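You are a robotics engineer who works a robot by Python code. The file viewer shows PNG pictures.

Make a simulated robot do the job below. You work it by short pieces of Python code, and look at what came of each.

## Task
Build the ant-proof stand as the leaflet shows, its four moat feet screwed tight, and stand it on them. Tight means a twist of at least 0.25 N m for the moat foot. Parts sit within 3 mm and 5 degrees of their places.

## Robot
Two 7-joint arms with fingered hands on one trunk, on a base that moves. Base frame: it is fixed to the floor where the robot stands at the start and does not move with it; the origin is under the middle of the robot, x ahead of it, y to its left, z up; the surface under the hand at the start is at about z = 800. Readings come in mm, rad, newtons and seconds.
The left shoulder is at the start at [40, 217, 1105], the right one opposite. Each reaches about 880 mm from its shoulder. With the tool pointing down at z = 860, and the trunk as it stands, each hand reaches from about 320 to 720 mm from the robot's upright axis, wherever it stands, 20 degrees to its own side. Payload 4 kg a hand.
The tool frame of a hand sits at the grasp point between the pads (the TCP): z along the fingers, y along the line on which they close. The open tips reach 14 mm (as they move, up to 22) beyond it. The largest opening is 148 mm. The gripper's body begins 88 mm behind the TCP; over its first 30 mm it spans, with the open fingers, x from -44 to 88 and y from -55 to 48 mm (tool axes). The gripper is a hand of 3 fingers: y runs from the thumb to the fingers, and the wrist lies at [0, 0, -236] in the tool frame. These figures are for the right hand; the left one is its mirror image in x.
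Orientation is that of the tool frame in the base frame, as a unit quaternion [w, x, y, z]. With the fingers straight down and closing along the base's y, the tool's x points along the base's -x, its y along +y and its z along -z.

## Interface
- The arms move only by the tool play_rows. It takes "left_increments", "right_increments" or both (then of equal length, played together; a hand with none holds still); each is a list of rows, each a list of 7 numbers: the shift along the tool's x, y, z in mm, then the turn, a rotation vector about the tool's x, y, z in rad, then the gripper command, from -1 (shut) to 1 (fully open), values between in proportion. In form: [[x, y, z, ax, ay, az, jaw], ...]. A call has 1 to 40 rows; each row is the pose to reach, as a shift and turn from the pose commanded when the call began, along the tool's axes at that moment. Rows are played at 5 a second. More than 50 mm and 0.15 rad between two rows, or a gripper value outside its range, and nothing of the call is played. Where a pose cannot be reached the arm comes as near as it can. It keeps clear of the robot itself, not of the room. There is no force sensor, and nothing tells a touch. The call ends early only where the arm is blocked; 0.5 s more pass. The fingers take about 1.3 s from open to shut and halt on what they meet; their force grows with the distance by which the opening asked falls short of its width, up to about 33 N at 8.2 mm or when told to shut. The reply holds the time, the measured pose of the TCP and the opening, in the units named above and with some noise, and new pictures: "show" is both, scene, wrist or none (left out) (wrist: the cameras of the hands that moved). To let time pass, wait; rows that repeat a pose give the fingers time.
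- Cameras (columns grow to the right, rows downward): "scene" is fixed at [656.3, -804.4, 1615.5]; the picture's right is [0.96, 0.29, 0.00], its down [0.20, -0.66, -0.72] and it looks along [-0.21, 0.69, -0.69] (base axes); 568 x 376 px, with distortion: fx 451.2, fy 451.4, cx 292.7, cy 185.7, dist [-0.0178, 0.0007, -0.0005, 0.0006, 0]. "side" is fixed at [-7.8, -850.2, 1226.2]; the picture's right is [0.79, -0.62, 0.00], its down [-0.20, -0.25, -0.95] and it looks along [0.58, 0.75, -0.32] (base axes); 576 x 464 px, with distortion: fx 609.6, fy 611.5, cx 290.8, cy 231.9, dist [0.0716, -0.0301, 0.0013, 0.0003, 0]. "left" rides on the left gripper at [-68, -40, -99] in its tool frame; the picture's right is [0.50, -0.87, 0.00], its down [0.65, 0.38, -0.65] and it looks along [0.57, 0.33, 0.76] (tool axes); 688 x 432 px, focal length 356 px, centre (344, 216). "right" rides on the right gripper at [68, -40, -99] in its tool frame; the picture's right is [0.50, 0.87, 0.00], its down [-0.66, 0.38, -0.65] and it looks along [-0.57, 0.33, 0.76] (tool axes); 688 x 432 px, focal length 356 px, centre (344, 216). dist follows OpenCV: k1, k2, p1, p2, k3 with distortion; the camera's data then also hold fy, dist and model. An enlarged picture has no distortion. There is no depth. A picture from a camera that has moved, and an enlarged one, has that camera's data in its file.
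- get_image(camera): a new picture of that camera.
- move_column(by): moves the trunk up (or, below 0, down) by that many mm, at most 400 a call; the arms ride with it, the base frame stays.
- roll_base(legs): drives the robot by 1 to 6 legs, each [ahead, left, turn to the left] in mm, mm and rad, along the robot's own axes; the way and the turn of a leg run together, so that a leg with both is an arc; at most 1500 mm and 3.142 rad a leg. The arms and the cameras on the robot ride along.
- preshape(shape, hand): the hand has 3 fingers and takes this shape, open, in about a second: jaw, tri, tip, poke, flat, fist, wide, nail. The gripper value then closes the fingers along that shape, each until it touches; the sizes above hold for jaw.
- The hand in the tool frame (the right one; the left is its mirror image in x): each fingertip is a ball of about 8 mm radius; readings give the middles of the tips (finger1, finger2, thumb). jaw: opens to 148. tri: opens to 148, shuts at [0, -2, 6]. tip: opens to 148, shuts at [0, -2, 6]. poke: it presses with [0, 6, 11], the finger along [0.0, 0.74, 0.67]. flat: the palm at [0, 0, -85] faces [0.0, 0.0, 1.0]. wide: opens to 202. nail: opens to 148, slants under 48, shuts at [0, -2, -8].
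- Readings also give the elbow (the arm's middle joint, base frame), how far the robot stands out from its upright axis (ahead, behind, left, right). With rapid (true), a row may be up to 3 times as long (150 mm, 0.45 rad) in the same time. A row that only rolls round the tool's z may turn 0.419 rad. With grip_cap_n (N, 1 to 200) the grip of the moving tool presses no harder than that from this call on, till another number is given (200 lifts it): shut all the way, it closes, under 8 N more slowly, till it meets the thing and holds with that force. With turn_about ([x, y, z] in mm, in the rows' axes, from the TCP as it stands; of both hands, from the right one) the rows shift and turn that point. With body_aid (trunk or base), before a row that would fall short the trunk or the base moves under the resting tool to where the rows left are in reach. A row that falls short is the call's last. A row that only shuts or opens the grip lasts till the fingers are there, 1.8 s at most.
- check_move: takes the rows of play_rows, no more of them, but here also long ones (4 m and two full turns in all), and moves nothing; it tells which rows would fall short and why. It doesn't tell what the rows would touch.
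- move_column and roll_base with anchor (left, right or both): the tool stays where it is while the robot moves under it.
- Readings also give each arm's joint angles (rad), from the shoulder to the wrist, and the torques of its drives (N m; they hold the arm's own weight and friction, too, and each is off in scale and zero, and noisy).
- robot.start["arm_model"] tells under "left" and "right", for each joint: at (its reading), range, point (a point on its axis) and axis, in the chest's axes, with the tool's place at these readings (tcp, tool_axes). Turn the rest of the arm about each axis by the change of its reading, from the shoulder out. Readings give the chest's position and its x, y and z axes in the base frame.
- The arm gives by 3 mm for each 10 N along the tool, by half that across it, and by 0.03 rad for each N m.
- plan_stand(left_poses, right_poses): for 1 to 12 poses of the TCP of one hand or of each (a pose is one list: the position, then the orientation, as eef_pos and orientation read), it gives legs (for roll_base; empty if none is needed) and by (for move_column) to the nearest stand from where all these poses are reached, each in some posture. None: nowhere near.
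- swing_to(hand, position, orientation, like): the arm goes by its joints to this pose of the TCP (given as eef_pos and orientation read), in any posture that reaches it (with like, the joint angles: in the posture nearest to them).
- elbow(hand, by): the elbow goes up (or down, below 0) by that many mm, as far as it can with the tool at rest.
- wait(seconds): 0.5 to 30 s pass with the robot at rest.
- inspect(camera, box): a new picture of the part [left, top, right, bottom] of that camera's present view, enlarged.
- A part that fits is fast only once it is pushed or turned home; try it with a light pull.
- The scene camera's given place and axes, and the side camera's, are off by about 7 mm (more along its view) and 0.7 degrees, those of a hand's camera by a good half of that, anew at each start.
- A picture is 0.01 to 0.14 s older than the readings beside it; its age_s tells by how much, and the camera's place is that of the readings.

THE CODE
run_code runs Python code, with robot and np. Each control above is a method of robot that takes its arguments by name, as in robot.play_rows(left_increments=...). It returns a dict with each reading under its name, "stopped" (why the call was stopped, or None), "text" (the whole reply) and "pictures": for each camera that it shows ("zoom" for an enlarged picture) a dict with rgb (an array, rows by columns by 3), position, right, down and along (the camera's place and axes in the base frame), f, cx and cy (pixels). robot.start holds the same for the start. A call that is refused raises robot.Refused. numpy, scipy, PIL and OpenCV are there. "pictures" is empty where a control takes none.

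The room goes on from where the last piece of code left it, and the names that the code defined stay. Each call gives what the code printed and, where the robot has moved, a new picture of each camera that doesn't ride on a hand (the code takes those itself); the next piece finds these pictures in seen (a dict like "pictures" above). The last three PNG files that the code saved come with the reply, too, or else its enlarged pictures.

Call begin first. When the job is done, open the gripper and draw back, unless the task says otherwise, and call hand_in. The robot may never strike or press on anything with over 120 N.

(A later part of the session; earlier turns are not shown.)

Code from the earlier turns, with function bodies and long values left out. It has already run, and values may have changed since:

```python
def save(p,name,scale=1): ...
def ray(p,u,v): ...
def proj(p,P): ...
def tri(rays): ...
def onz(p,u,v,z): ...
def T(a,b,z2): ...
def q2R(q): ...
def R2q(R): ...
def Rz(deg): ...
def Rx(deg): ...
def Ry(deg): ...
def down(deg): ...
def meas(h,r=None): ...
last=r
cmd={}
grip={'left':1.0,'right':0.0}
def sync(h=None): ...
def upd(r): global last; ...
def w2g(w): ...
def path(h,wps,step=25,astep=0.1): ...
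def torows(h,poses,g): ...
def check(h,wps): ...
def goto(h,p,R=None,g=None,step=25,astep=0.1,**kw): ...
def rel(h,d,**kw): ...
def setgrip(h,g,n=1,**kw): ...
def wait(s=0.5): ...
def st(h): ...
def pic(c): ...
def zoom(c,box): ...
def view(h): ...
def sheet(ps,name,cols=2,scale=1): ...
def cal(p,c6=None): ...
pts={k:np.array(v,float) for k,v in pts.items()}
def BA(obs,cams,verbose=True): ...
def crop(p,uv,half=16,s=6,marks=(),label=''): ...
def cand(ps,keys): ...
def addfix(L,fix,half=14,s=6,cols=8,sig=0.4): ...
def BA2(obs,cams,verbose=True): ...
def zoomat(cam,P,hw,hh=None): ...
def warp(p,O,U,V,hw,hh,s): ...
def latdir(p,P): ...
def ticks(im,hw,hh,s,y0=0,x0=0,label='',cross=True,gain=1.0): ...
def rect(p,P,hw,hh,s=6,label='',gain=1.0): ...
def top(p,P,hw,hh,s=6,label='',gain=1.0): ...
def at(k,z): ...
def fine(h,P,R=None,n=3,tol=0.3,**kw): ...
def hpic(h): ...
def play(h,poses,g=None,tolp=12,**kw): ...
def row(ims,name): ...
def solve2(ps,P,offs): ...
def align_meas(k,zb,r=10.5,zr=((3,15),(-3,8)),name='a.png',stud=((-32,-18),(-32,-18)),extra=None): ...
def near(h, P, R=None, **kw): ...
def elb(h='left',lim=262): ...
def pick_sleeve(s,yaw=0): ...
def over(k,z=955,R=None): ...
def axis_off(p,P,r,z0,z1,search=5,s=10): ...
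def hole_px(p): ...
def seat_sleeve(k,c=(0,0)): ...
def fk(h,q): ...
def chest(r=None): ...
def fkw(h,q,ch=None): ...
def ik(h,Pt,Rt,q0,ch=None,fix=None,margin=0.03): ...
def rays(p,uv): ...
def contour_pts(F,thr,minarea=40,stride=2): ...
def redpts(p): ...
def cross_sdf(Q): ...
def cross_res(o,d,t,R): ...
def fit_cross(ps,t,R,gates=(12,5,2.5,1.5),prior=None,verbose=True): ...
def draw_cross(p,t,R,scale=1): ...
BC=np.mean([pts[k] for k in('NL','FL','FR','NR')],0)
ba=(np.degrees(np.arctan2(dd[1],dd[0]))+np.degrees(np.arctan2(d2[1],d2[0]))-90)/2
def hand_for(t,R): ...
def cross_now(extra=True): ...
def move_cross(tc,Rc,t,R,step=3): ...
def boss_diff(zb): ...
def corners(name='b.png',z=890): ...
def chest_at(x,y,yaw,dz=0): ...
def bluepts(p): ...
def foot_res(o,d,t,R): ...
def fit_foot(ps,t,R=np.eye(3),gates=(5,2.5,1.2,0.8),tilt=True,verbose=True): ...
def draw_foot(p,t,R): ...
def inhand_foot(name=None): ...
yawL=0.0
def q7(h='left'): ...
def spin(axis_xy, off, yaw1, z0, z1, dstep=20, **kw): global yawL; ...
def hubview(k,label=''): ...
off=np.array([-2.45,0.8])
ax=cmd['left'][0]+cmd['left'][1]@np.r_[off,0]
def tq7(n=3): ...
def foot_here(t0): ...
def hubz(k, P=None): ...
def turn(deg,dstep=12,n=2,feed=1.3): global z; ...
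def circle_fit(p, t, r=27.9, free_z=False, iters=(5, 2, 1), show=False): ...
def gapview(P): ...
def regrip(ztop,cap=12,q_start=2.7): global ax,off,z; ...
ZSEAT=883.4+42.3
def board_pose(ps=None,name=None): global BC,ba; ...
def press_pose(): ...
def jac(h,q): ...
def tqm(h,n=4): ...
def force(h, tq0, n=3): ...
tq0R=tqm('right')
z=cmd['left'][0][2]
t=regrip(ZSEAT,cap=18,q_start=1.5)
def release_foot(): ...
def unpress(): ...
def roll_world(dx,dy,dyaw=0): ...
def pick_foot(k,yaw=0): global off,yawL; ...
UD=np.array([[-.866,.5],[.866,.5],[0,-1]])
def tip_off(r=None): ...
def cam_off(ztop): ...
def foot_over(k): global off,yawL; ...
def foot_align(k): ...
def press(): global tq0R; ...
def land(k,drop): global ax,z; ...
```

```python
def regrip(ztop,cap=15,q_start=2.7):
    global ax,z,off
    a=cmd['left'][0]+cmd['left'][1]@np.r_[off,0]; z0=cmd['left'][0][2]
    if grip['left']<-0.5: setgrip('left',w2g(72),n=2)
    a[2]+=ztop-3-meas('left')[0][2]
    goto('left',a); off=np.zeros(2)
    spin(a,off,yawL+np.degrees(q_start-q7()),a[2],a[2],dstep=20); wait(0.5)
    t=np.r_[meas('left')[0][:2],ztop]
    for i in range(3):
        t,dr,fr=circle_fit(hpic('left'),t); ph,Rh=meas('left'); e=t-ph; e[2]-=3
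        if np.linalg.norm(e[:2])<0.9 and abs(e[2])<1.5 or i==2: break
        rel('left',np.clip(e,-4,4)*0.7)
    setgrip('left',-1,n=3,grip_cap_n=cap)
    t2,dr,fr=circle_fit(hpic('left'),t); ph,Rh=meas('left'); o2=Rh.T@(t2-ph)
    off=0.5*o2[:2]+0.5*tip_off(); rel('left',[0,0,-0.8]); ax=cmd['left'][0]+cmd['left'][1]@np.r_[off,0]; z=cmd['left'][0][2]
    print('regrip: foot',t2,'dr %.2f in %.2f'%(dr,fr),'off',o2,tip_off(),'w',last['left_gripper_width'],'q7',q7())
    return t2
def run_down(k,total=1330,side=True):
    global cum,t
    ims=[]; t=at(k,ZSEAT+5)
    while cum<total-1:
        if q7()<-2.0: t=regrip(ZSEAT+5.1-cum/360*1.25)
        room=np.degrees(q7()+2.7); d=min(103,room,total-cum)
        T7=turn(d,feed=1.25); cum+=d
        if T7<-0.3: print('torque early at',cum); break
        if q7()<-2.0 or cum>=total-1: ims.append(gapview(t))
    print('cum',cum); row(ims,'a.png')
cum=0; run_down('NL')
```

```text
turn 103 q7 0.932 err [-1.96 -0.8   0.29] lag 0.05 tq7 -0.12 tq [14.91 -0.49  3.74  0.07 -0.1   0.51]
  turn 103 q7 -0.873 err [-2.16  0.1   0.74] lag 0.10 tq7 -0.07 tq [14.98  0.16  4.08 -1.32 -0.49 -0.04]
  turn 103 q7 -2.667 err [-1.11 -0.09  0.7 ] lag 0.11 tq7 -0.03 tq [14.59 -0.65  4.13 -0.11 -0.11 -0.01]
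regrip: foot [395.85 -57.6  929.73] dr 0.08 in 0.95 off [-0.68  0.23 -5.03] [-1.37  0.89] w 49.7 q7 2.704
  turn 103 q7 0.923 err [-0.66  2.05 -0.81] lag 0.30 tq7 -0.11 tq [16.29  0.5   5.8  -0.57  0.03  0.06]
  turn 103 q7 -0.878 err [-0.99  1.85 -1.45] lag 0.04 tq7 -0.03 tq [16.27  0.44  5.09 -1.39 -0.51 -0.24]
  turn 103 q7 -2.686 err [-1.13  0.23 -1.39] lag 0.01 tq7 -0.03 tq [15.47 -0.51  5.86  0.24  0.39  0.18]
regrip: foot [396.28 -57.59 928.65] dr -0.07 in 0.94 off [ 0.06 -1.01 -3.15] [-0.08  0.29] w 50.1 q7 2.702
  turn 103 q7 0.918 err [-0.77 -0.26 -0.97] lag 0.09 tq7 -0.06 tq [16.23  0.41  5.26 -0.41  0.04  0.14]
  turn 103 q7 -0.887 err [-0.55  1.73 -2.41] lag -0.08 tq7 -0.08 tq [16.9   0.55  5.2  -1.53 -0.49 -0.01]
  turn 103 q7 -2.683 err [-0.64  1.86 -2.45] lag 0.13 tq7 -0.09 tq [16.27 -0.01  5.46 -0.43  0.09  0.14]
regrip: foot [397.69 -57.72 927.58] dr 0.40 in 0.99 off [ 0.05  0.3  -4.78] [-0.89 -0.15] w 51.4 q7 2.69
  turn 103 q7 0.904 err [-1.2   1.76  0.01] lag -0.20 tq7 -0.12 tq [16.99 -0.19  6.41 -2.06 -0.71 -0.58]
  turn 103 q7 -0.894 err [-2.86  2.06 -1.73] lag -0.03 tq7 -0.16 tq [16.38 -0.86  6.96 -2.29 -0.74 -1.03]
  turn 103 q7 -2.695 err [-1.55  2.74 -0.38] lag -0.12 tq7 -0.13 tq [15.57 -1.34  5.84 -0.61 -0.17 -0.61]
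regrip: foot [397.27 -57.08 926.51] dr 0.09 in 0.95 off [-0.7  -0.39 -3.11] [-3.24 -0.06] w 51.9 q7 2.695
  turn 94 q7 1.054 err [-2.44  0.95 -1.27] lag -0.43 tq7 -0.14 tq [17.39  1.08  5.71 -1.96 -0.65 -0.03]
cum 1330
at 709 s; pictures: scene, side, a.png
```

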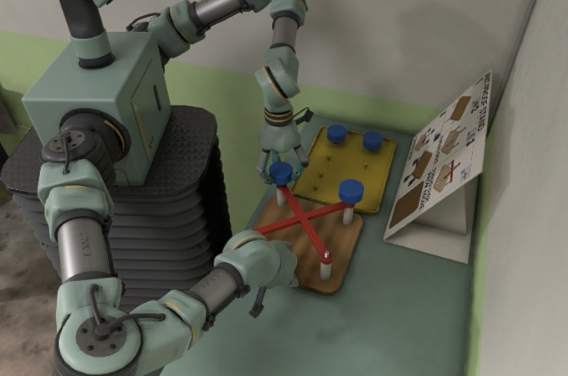

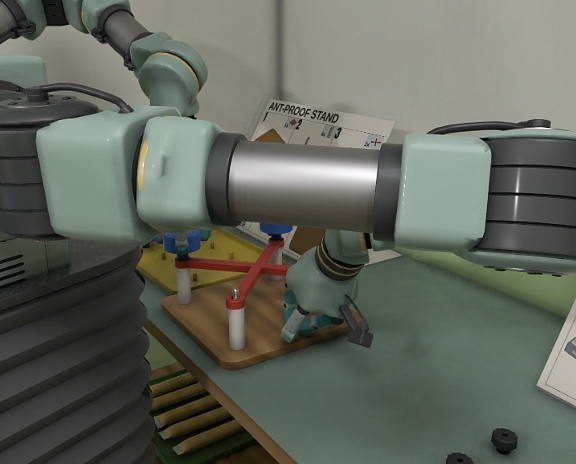

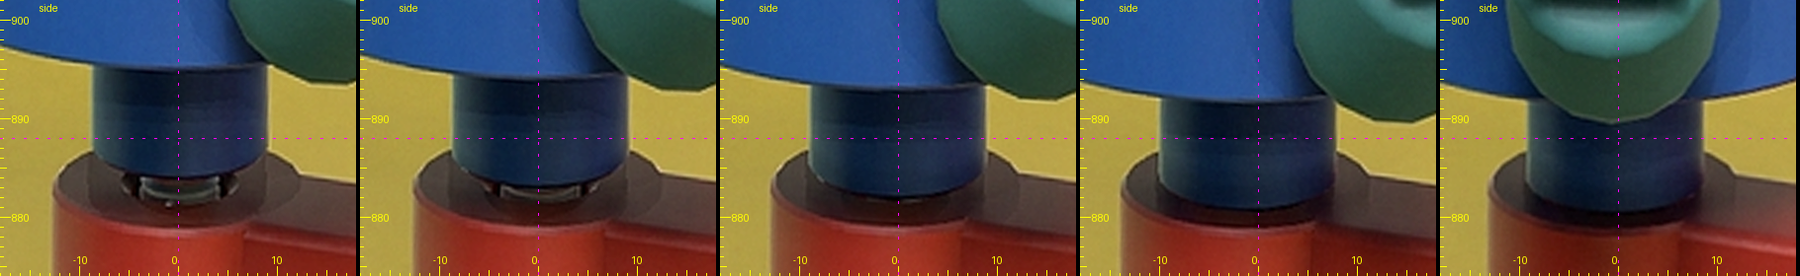

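```python
def tighten(k,target=-0.57):
    global cum,t
    t=regrip(ZSEAT+0.2,cap=18,q_start=2.5); T0=tq7(3)[6]; print('T0',T0); T7=T0; hist=[]
    while cum<1750:
        if q7()<-2.3: t=regrip(ZSEAT,cap=18,q_start=2.0)
        d=20 if T7>-0.25 else 10
        T7=turn(d,dstep=4,feed=1.25,n=3); cum+=d; hist.append((int(cum),round(T7,2)))
        if T7<target:
            T7=tq7(5)[6]
            if T7<target+0.03: break
    print(hist,'final',T7)
    row([gapview(t),hpic('left')],'a.png')
tighten('NL')
```

```text
regrip: foot [398.71 -59.   925.9 ] dr 0.62 in 1.00 off [ 0.37 -0.14 -4.1 ] [-2.04 -1.72] w 53.0 q7 2.496
T0 -0.1366666666666667
  turn 20 q7 2.159 err [-0.86 -0.69 -1.43] lag 0.26 tq7 -0.11 tq [17.48  0.87  6.24 -0.77 -0.11  0.18]
  turn 20 q7 1.806 err [-0.73 -0.54 -1.36] lag -0.03 tq7 -0.04 tq [17.97  0.97  5.55 -1.92 -0.57  0.28]
  turn 20 q7 1.459 err [-1.81  0.85 -0.89] lag -0.06 tq7 -0.07 tq [17.71  0.97  5.35 -0.86 -0.32  0.65]
  turn 20 q7 1.108 err [-1.95  1.   -1.52] lag -0.08 tq7 -0.10 tq [18.15  1.28  5.19 -1.6  -0.59  0.51]
  turn 20 q7 0.761 err [-1.9   2.15 -1.95] lag -0.15 tq7 -0.06 tq [16.98  0.39  5.26 -1.28 -0.71 -0.09]
  turn 20 q7 0.414 err [-1.68  1.33 -3.18] lag 0.02 tq7 -0.09 tq [17.54  0.63  6.12 -1.87 -0.67 -0.38]
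  turn 20 q7 0.073 err [-3.32  2.7  -2.21] lag 0.24 tq7 -0.21 tq [17.63  0.13  6.55 -2.32 -0.79 -0.54]
  turn 20 q7 -0.283 err [-1.3   5.   -1.84] lag 0.41 tq7 -0.28 tq [17.18 -0.89  7.4  -1.42 -0.48 -0.92]
  turn 10 q7 -0.459 err [-2.94  2.73 -1.01] lag 0.74 tq7 -0.32 tq [17.54 -0.55  7.34 -1.65 -0.67 -1.1 ]
  turn 10 q7 -0.63 err [-0.4   3.09 -1.87] lag 0.66 tq7 -0.36 tq [16.66 -0.94  7.17 -1.9  -0.76 -1.28]
  turn 10 q7 -0.805 err [-0.39  3.28 -1.84] lag 0.76 tq7 -0.42 tq [16.24 -0.83  6.73 -1.04 -0.43 -1.12]
  turn 10 q7 -0.977 err [-1.49  4.   -1.8 ] lag 0.73 tq7 -0.46 tq [16.14 -0.95  7.21 -1.18 -0.39 -1.03]
  turn 10 q7 -1.15 err [-1.71  3.76 -1.37] lag 0.89 tq7 -0.51 tq [16.57 -1.39  7.75 -0.67  0.02 -0.84]
  turn 10 q7 -1.323 err [-0.23  4.66 -1.03] lag 1.24 tq7 -0.54 tq [16.34 -1.48  7.43 -0.44  0.1  -0.88]
  turn 10 q7 -1.499 err [-0.04  4.4  -1.  ] lag 1.25 tq7 -0.53 tq [16.66 -1.22  7.71 -0.31  0.17 -0.88]
  turn 10 q7 -1.677 err [-0.25  2.67 -0.67] lag 1.18 tq7 -0.62 tq [17.04 -1.14  7.41 -0.45 -0.11 -0.82]
[(1350, np.float64(-0.11)), (1370, np.float64(-0.04)), (1390, np.float64(-0.07)), (1410, np.float64(-0.1)), (1430, np.float64(-0.06)), (1450, np.float64(-0.09)), (1470, np.float64(-0.21)), (1490, np.float64(-0.28)), (1500, np.float64(-0.32)), (1510, np.float64(-0.36)), (1520, np.float64(-0.42)), (1530, np.float64(-0.46)), (1540, np.float64(-0.51)), (1550, np.float64(-0.54)), (1560, np.float64(-0.53)), (1570, np.float64(-0.62))] final -0.6119999999999999
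at 766 s; pictures: scene, side, a.png
```

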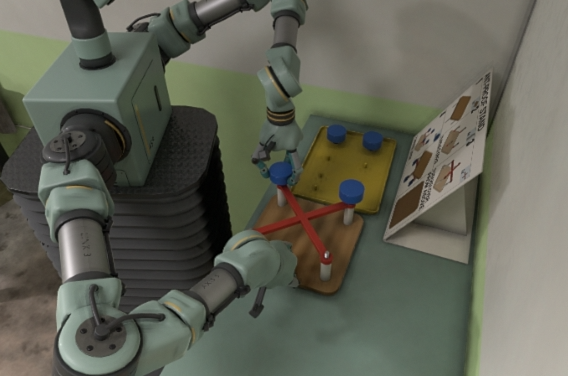

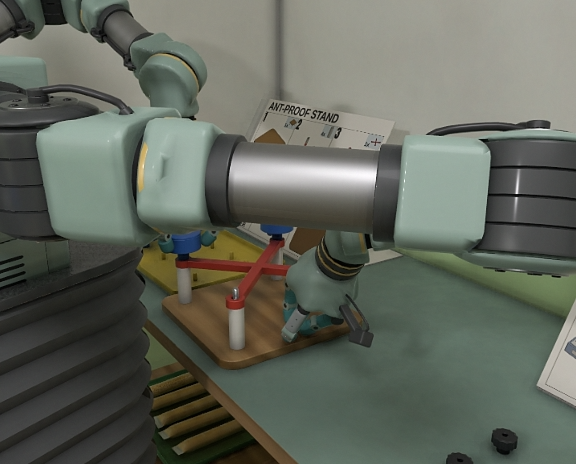

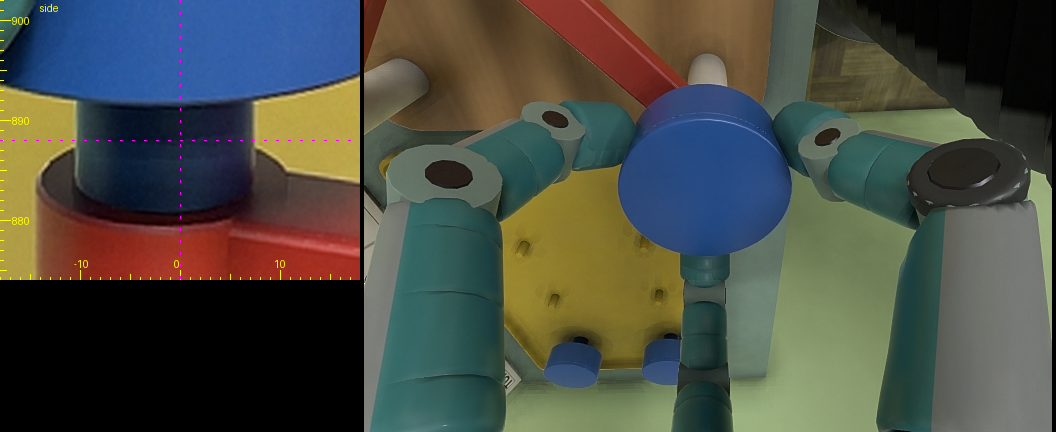

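```python
def after_foot():
    setgrip('left',w2g(76),n=2); rel('left',[0,0,70],step=12)
    unpress()
    spin(cmd['left'][0],np.zeros(2),0,cmd['left'][0][2],cmd['left'][0][2],dstep=18)
after_foot(); goto('left',[520,30,1000]); st('left')
def roll_to(x,y,yaw=None):
    b=last['robot x, y, heading']; roll_world(x-b[0],y-b[1],0 if yaw is None else yaw-np.degrees(b[2]))
roll_to(26,-292)
pick_foot('Fnl'); goto('left',[480,80,1000]); goto('left',[480,-130,1005]); st('left')
```

```text
right t 775.4 p [ 521.6 -470.4 1062.5] err [ 1.6 -0.4  2.5] rot err [ 0.33  0.09 -0.2 ] w 8.0 elbow [323.8, -648.7, 1206.7] 
   q [2.337, 1.26, -1.923, 1.836, -2.149, 2.386, 1.004] tq [8.06, -14.02, 7.88, -1.93, -0.15, -0.11, 0.23]
left t 778.4 p [520.7  31.5 997.8] err [ 0.7  1.5 -2.2] rot err [0.11 0.34 0.  ] w 75.5 elbow [305.8, 199.5, 1298.2] 
   q [2.14, 0.218, -2.103, 1.499, -1.405, 1.522, -1.248] tq [19.69, -1.03, 5.91, -2.07, -0.14, -0.28, 0.08]
base [24.3, -296.4, 0.265]
elbow [210.7, 200.2, 1251.0]
elbow [186.1, 225.7, 1218.1]
foot [467.11 239.71 843.3 ] 0.47640159115513137 0.98
offset [ 0.88 -2.   -0.3 ]
left t 791.4 p [466.5 242.  843. ] err [0.5  0.11 1.5 ] rot err [0.   0.11 0.  ] w 77.0 elbow [194.9, 233.9, 1161.8] 
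   q [1.805, 0.815, -2.157, 1.265, -1.7, 1.461, -1.909] tq [17.78, -3.74, 5.91, -1.84, 0.03, -0.14, -0.07]
51.5 [[-28.8, 17.8, 6.4], [27.3, 15.5, 4.9], [-0.5, -33.2, 6.1]]
in hand [-2.21 -0.36 -2.5 ] 0.15012795519958072 0.96
elbow [186.4, 220.5, 1241.4]
left t 801.3 p [ 479.3 -130.2 1005.5] err [-0.7 -0.2  0.5] rot err [0.   0.11 0.  ] w 50.9 elbow [295.0, 81.6, 1276.5] 
   q [2.063, 0.284, -1.888, 1.632, -1.609, 1.667, -1.114] tq [18.83, -1.46, 6.66, -1.94, -0.04, 0.09, -0.2]
at 801 s; pictures: scene, side, a.png
```

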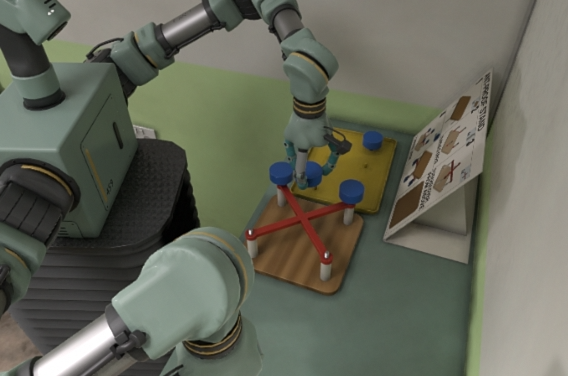

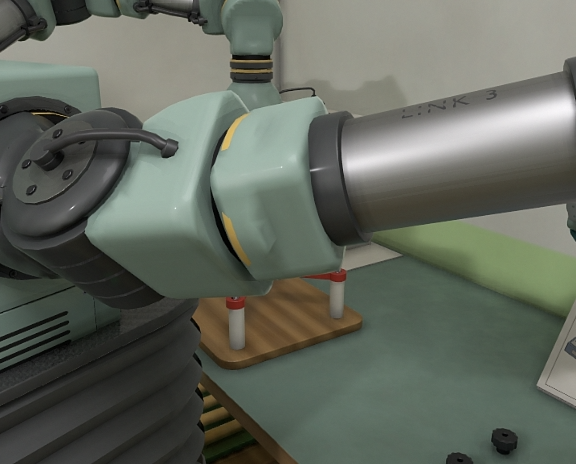

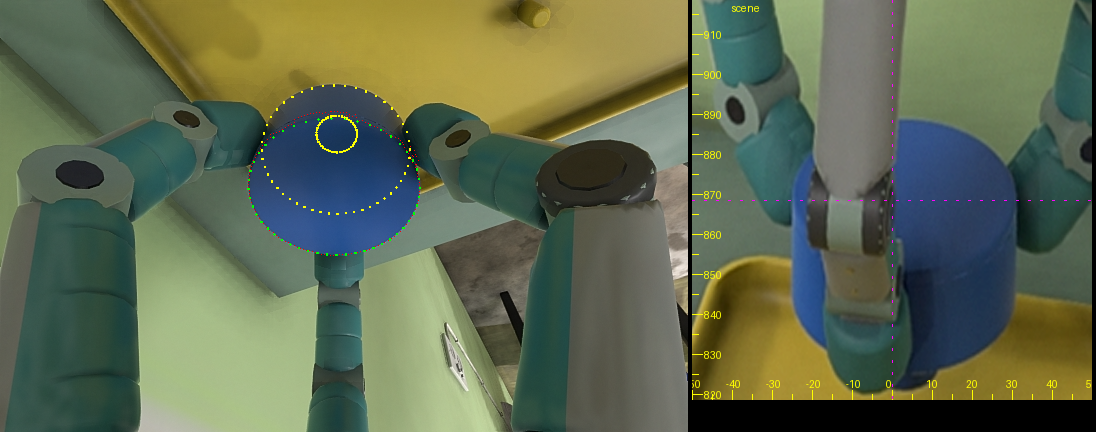

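```python
roll_to(30,-165); st('left')
goto('right',[480,-490,1080]); 
board_pose(name='b.png')
foot_over('FR'); d=foot_align('FR')
```

```text
base [30.9, -167.8, 0.272]
left t 804.5 p [ 485.3   -1.5 1005.3] err [0. 0. 0.] rot err [0. 0. 0.] w 50.6 elbow [303.5, 210.8, 1277.0] 
   q [2.063, 0.284, -1.888, 1.632, -1.609, 1.669, -1.114] tq [18.68, -0.34, 6.42, -1.48, -0.21, 0.11, 0.01]
board [ 475.53 -148.6 ] yaw -4.886336939568039 n [645, 543] {'FL': [567.6, -71.1], 'NL': [398.0, -56.6], 'NR': [383.5, -226.1], 'FR': [553.1, -240.6]}
in hand [-3.09 -1.93 -5.53] [-2.36 -0.37] 0.95
left t 815.9 p [ 556.  -239.9  937.5] err [-0.06 -0.06 -1.07] rot err [ 0.07  0.15 -0.3 ] w 50.9 elbow [367.6, -26.8, 1156.3] 
   q [1.67, -0.401, -1.518, 0.824, -2.182, 2.012, 2.56] tq [18.32, -0.77, 4.77, 0.47, -0.2, -0.1, -0.02]
side hub [-0.    8.85 10.76] cup [ 0.55 28.1   1.53] stud [0.4  3.85 7.59] | scene cup [ 0.7  27.85  1.74] stud [0.65 4.   2.21] boss [ 0.05 12.9   2.97]
hand cam: foot - stud [ 0.24  0.28 44.46] lat dirs [ 0.73 -0.68] [0.98 0.18]
foot - stud [-0.05  0.54]
at 816 s; pictures: scene, side, b.png, a.png
```

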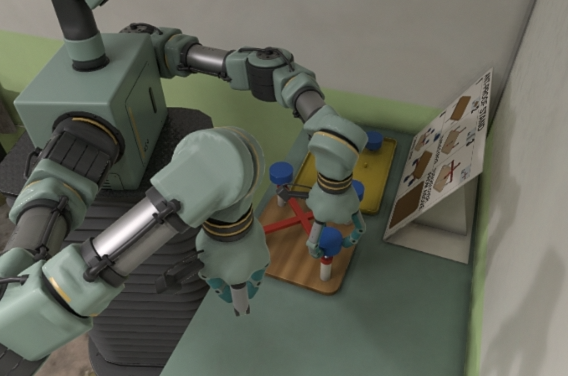

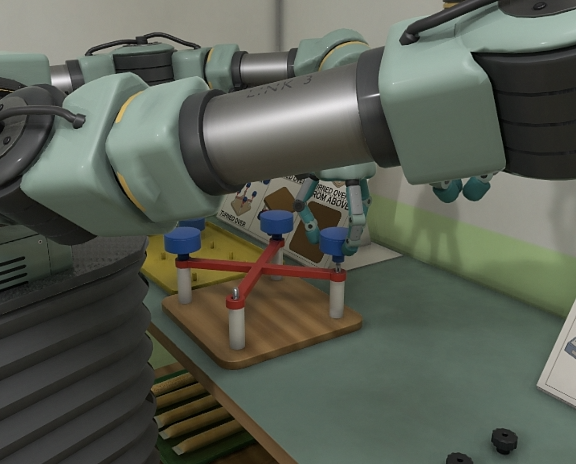

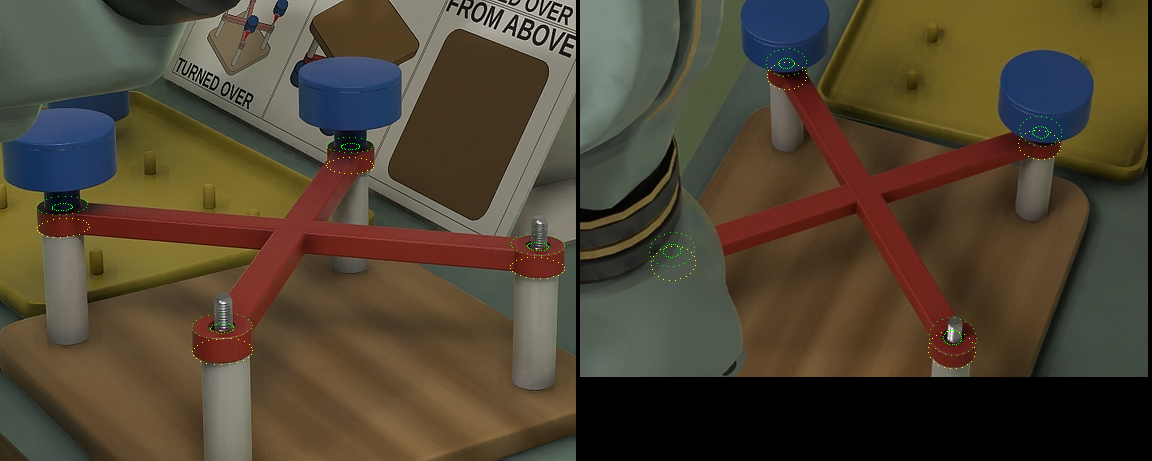

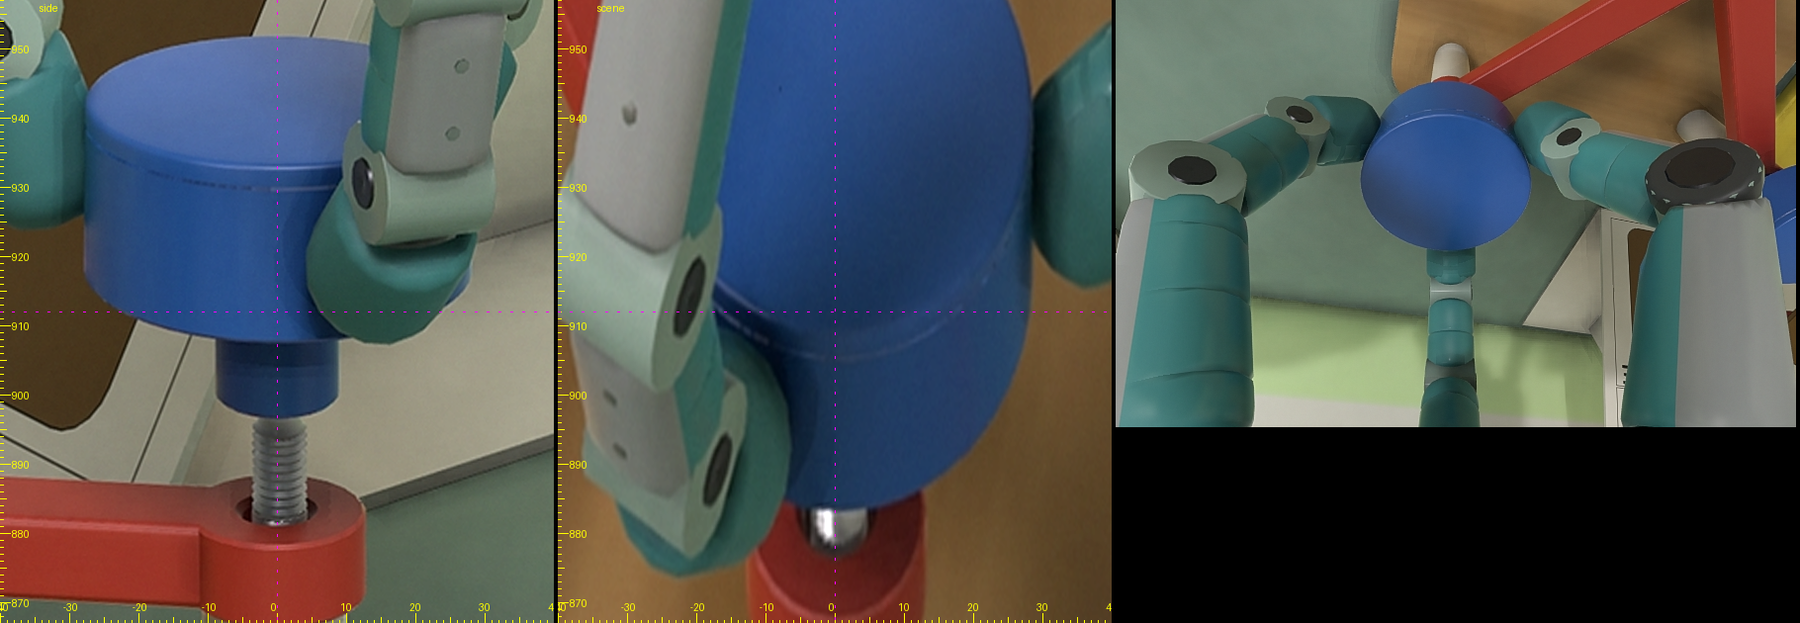

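```python
rel('left',[0,0,45],step=10)
spin(cmd['left'][0],np.zeros(2),0,cmd['left'][0][2],cmd['left'][0][2],dstep=18)
goto('left',[530,-150,1005])
roll_to(30,-165,4.5); goto('right',[480,-490,1080],down(30)); 
foot_over('FR'); d=foot_align('FR')
```

```text
base [31.2, -165.3, 0.066]
in hand [-1.45  0.21 -3.85] [-2.78 -0.15] 0.95
left t 834.1 p [ 555.1 -240.6  940.5] err [ 0.32 -0.97  0.25] rot err [-0.06  0.22 -0.07] w 50.6 elbow [418.8, 1.3, 1132.2] 
   q [1.576, -0.136, -1.377, 1.115, -2.41, 2.169, 2.484] tq [20.05, -1.18, 4.87, 1.47, -0.1, -0.07, -0.11]
side hub [ 0.2   8.85 14.07] cup [ 0.45 28.1  13.49] stud [0.45 3.9  6.76] | scene cup [ 1.1  27.85  2.52] stud [0.65 4.   4.87] boss [ 0.05 12.9   3.86]
hand cam: foot - stud [ 0.22  0.34 46.93] lat dirs [ 0.73 -0.68] [0.98 0.18]
foot - stud [0.33 0.72]
at 834 s; pictures: scene, side, a.png
```

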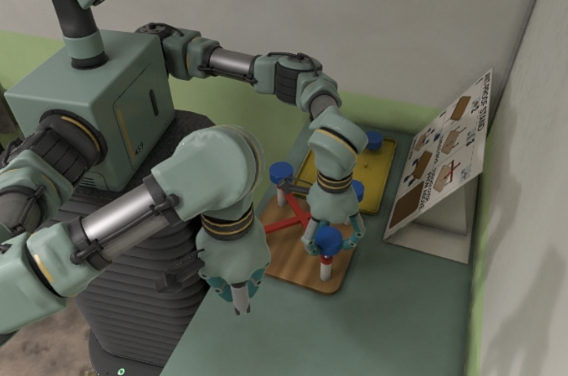

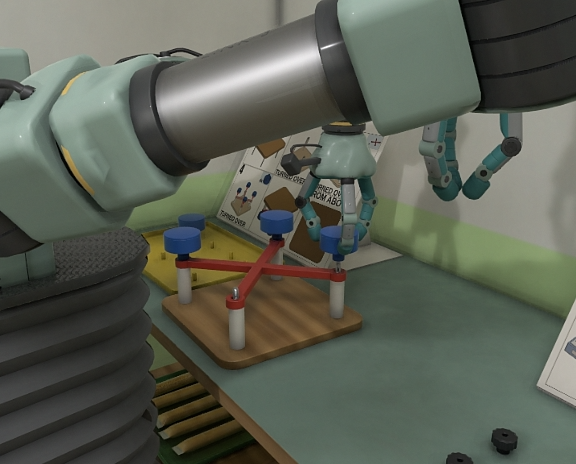

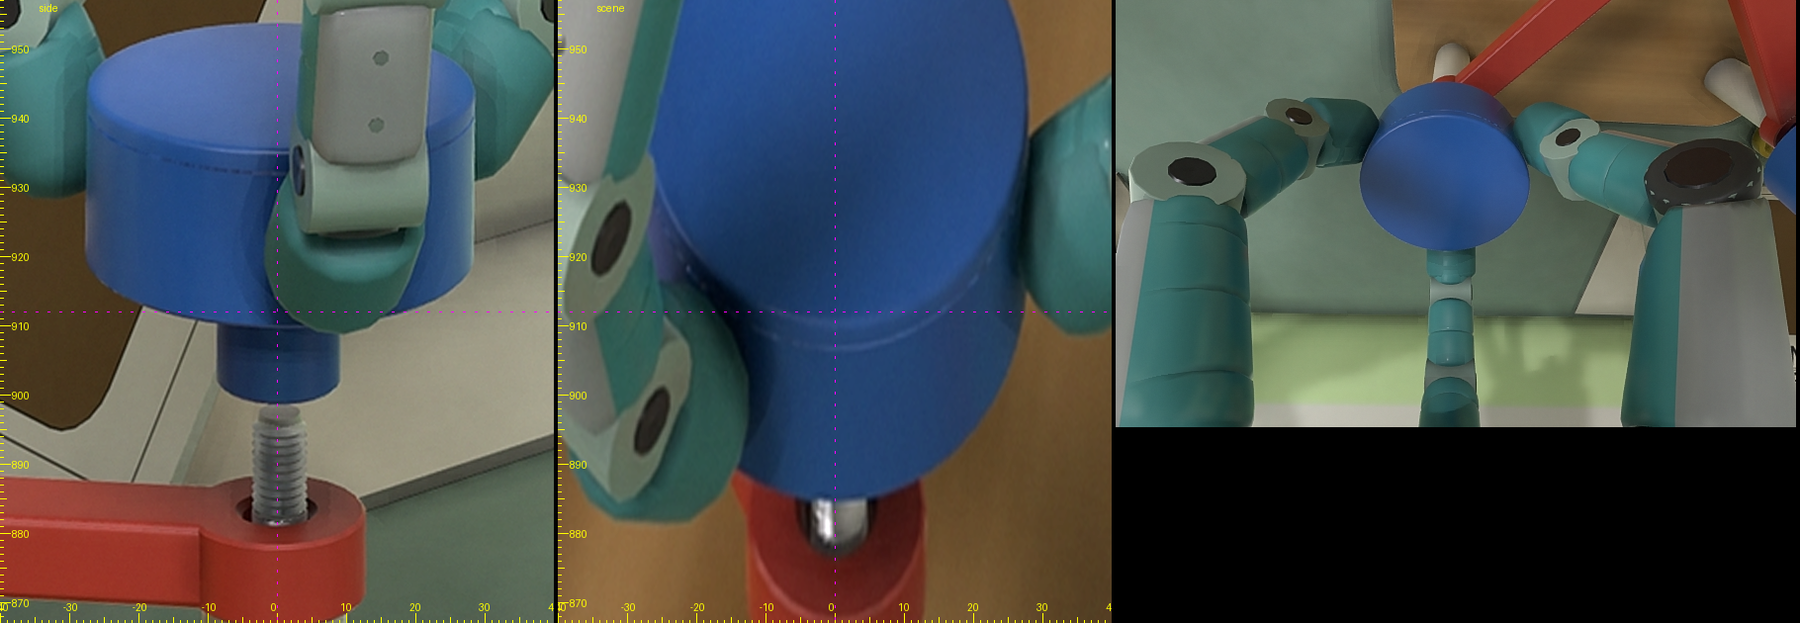

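```python
rel('left',[0.4,0.2,-1]); land('FR',12.6)
def press_pose():
    R=Rz(ba-45-20)@Rx(38)@down(59.5); P=np.r_[BC[:2],0]+Rz(ba-45)@[-42,-105,0]; P[2]=832.3
    return P,R
P,Rp=press_pose(); dz_=Rp[:,2]
print(P,check('right',[(P-120*dz_,Rp),(P,Rp)]))
goto('right',[440,-470,1020],down(40),g=-0.9); goto('right',P-130*dz_,Rp); st('right')
near('right',P-50*dz_,step=12); st('right')
row([hpic('right'),zoomat('side',P,110,80),zoomat('scene',P,110,80)],'b.png')
```

```text
6.600000000000023 [ 0.06 -0.49 -0.  ]
10.0 [-0.84 -0.88  1.13]
12.699999999999932 [-2.62  0.31 -0.11]
12.899999999999977 [-0.88  0.16 -4.49]
[ 424.74 -249.65  832.3 ] right hand would fall short: row 1, 2 (row 1: joint 4 at its end (1 is at the shoulder); short by 20.0 mm and 0.052 rad; another posture of the arm reaches the last pose; with body_aid the robot looks for a place from which the rows are in reach)
right fingertips at the last pose, as now bent (base frame): [[415.0, -246.0, 824.0], [430.0, -238.0, 835.0], [434.0, -255.0, 824.0]]
t: 848.2
left_eef_pos: [555.9, -240.0, 926.4]
left_orientation: [0.001, 0.969, 0.248, 0.0]
left_gripper_width: 46.3
left_shape: jaw
left_fingertips: [[-27.4, 15.2, 5.2], [22.7, 13.1, 5.3], [-1.0, -30.2, 4.9]]
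left_joint angles: [1.546, -0.133, -1.382, 1.124, -2.423, 2.143, 2.501]
left_joint torques: [18.14, -3.3, 5.06, 1.71, 0.17, 0.01, -0.16]
left_elbow: [417.9, 4.5, 1123.4]
right_eef_pos: [398.0, -338.0, 944.9]
right_orientation: [0.197, -0.288, 0.911, 0.221]
right_gripper_width: 8.0
right_shape: jaw
right_fingertips: [[10.9, 6.0, 5.1], [-10.2, 6.6, 5.7], [0.5, -12.0, 5.7]]
right_joint angles: [1.58, 1.326, -1.513, 2.522, -1.925, 1.189, 1.923]
right_joint torques: [6.9, -0.67, 8.03, -0.52, -0.22, -0.5, 0.25]
right_elbow: [228.4, -715.6, 1130.2]
right hand out of reach, approached as far as the arm can: row 8 (row 8: joint 4 at its end (1 is at the shoulder); short by 19.0 mm and 0.07 rad)
right joints allow a turn about the tool's z of: [1.047, -4.887]
trunk travel left (down, up): [-297.0, 208.0]
robot x, y, heading: [31.2, -165.2, 0.066]
stands out: [586.0, 276.0, 276.0, 629.0]
chest position: [33.9, -165.1, 1126.0]
chest axes: [[0.9973, 0.0735, -0.0038], [-0.0735, 0.9973, 0.002], [0.0039, -0.0017, 1.0]]
Traceback (most recent call last):
  File "code76", line 8, in <module>
    goto('right',[440,-470,1020],down(40),g=-0.9); goto('right',P-130*dz_,Rp); st('right')
                                                   ~~~~^^^^^^^^^^^^^^^^^^^^^^
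  File "code8", line 43, in goto
    return play(h,path(h,[(p,R)],step,astep),g,**kw)
  File "code20", line 15, in play
    print(r['text']); sync(h); raise RuntimeError('stopped or short')
                               ^^^^^^^^^^^^^^^^^^^^^^^^^^^^^^^^^^^^^^
RuntimeError: stopped or short
at 848 s; pictures: scene, side, a.png
```

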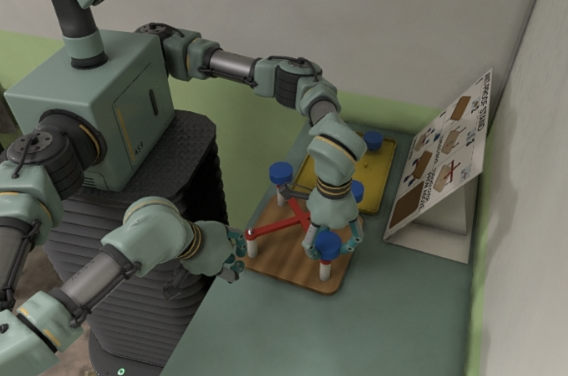

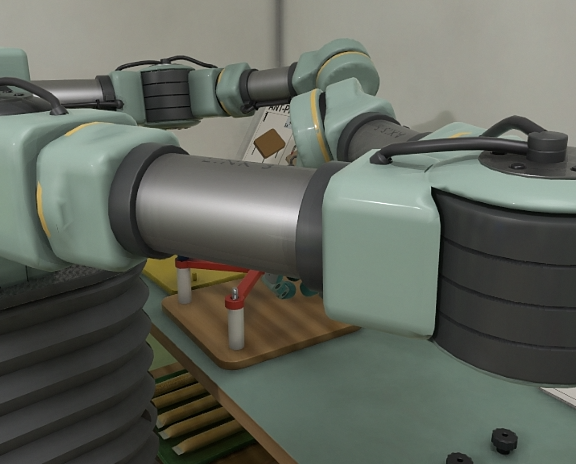

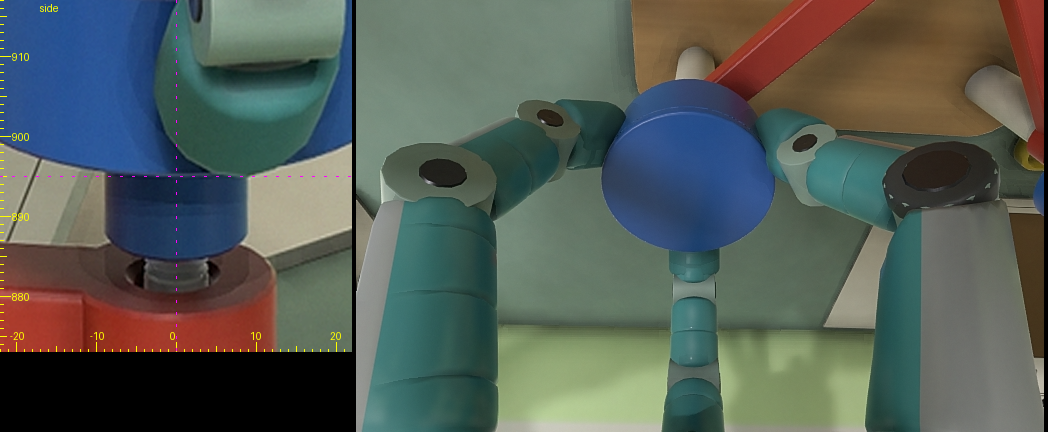

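```python
goto('right',[470,-400,1010],down(57)); goto('right',[480,-490,1080],down(30)); st('right'); st('left'); print(last['left_fingertips'],last['chest position'])
print(cam_off(931))
row([rect('side',at('FR',912),45,45,6,gain=1.5),rect('scene',at('FR',912),45,45,6,gain=1.5),hpic('left')],'a.png')
```

```text
right t 851.9 p [ 480.9 -489.2 1079.4] err [ 0.9  0.8 -0.6] rot err [-0.19 -0.17  0.02] w 8.0 elbow [276.9, -666.1, 1245.8] 
   q [2.217, 1.061, -1.829, 1.827, -2.004, 2.248, 1.079] tq [10.08, -10.53, 7.73, -1.36, -0.14, -0.09, 0.27]
left t 851.9 p [ 555.9 -240.1  926.4] err [ 0.72 -0.67  1.15] rot err [-0.11 -0.03 -0.07] w 46.2 elbow [415.1, 2.5, 1125.5] 
   q [1.541, -0.133, -1.384, 1.126, -2.424, 2.14, 2.503] tq [18.38, -2.06, 5.27, 1.43, 0.08, 0.1, 0.04]
[[-27.4, 15.2, 5.2], [22.7, 13.1, 5.3], [-1.0, -30.2, 4.9]] [34.6, -164.3, 1128.5]
(array([ 552.43, -241.28,  931.63]), array([-3.62, -0.62, -5.23]), 0.95)
at 852 s; pictures: scene, side, a.png
```

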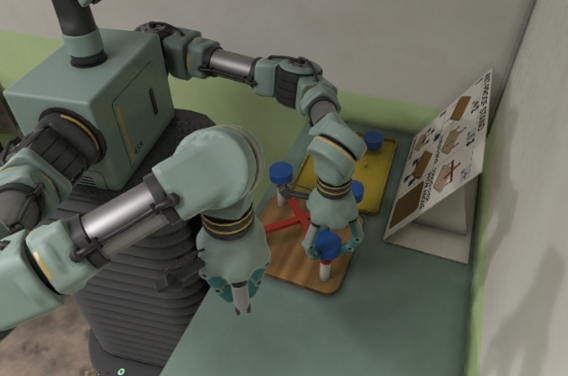

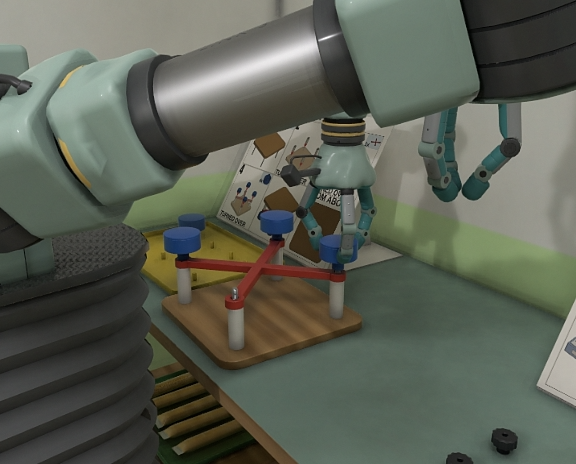

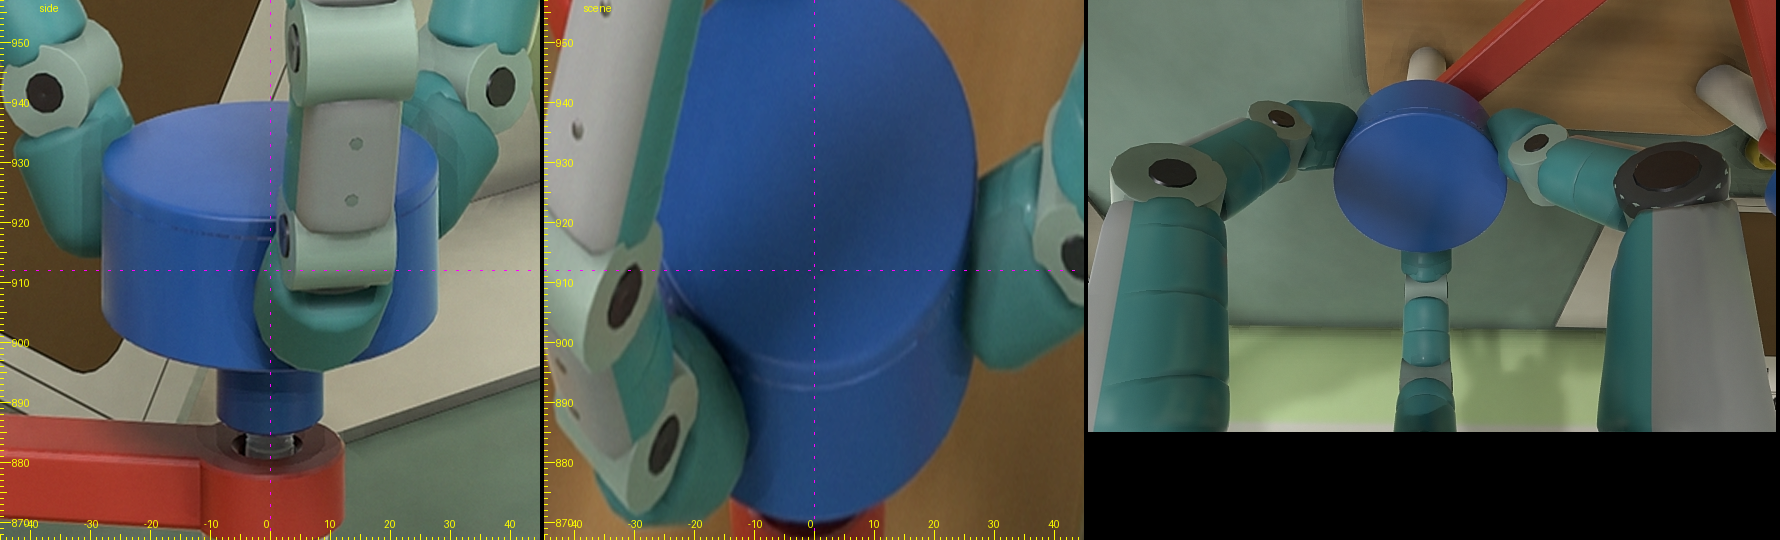

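```python
def press_pose():
    R=Rz(ba-45-12)@Rx(38)@down(59.5); P=np.r_[BC[:2],0]+Rz(ba-45)@[-42,-105,0]; P[2]=832.3
    return P,R
P,Rp=press_pose(); APP=[np.array([45,-150,130]),np.array([15,-70,55]),np.array([0,-15,25])]
print(check('right',[(P+a,Rp) for a in APP]+[(P-[0,0,8],Rp)]))
goto('right',P+APP[0],Rp,g=-0.9); near('right',P+APP[1],step=15); st('right'); near('right',P+APP[2],step=10); st('right')
row([hpic('right'),hpic('left'),zoomat('scene',P,110,80)],'b.png')
```

```text
every row is in reach
right fingertips at the last pose, as now bent (base frame): [[413.0, -248.0, 814.0], [428.0, -238.0, 825.0], [434.0, -254.0, 815.0]]
right t 856.7 p [ 440.4 -318.9  886.7] err [ 0.66  0.75 -0.6 ] rot err [-0.14 -0.04  0.13] w 8.0 elbow [258.6, -698.8, 1119.5] 
   q [1.573, 1.229, -1.758, 2.323, -1.855, 0.908, 1.724] tq [9.01, -1.0, 8.26, 0.56, 0.15, -0.56, 0.25]
right t 859.7 p [ 424.9 -266.3  856.3] err [ 0.16 -1.65 -1.  ] rot err [-0.15  0.09  0.06] w 8.0 elbow [305.5, -664.6, 1092.2] 
   q [1.452, 1.072, -1.745, 2.384, -2.173, 0.899, 2.056] tq [9.07, 1.49, 7.86, 1.35, 0.05, -0.55, 0.2]
at 860 s; pictures: scene, side, b.png
```

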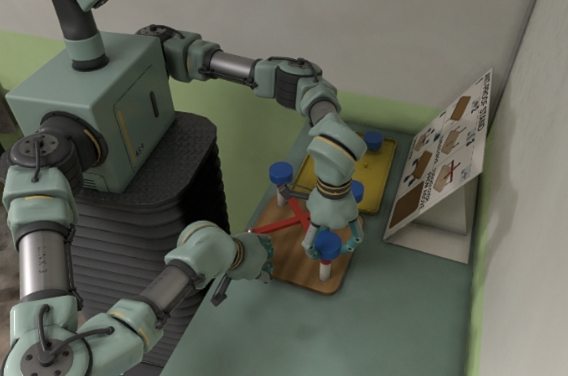

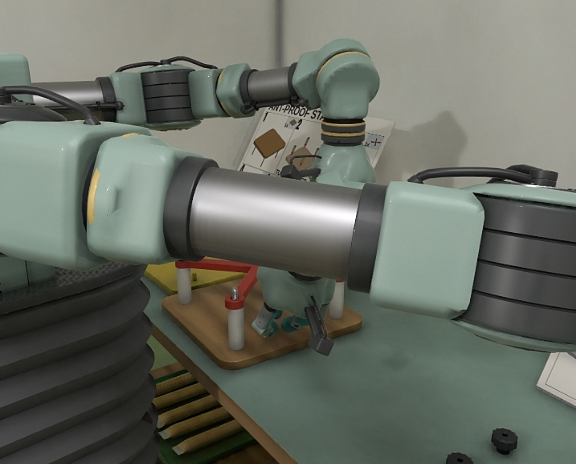

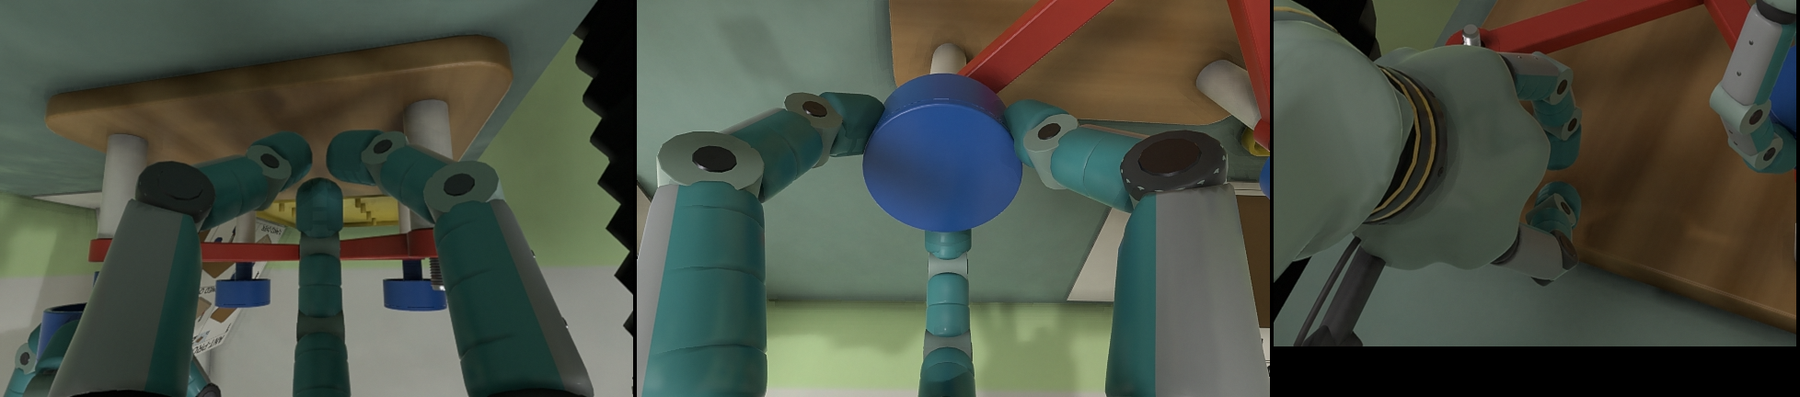

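```python
def press_down(P):
    global tq0R
    near('right',P+[0,0,8],step=6); rel('right',[0,0,-3],step=1.5); tq0R=tqm('right',3)
    rel('right',[0,0,-6],step=1.5)
    for i in range(7):
        F=force('right',tq0R,2)
        if F[2]<-12 or meas('right')[0][2]-cmd['right'][0][2]>9: break
        rel('right',[0,0,-2],step=1)
    print('press',F,meas('right')[0],cmd['right'][0])
press_down(P)
off=0.5*(np.array([-3.62,-0.62])+tip_off()); ax=cmd['left'][0]+cmd['left'][1]@np.r_[off,0]; z=cmd['left'][0][2]; print(off)
def gapview(P):
    P=np.r_[P[:2],888]; return rect('right',P,22,18,8,gain=1.7)
cum=0; run_down('FR',total=300); print(last['left_fingertips'],last['left_gripper_width'])
row([hpic('right'),hpic('left'),zoomat('scene',at('FR',900),110,80)],'b.png')
```

```text
press [ -1.91   4.34 -15.22] [ 423.4 -250.5  832.4] [ 424.74 -249.65  825.3 ]
[-3.35 -0.64]
  turn 103 q7 0.838 err [ 0.26 -1.82  1.61] lag 0.38 tq7 -0.14 tq [18.12 -0.33  4.96  0.29 -0.12  0.3 ]
  turn 103 q7 -0.895 err [-1.37 -2.09  1.06] lag -0.15 tq7 -0.12 tq [18.7   1.81  4.5  -0.2  -0.62 -0.23]
  turn 94 q7 -2.534 err [0.45 0.96 1.89] lag -0.08 tq7 -0.08 tq [18.84 -1.5   5.2  -0.58 -0.1  -0.45]
cum 300
[[-29.2, 14.5, 4.6], [22.2, 14.0, 5.9], [-1.0, -30.2, 4.9]] 46.4
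at 881 s; pictures: scene, side, a.png, b.png
```

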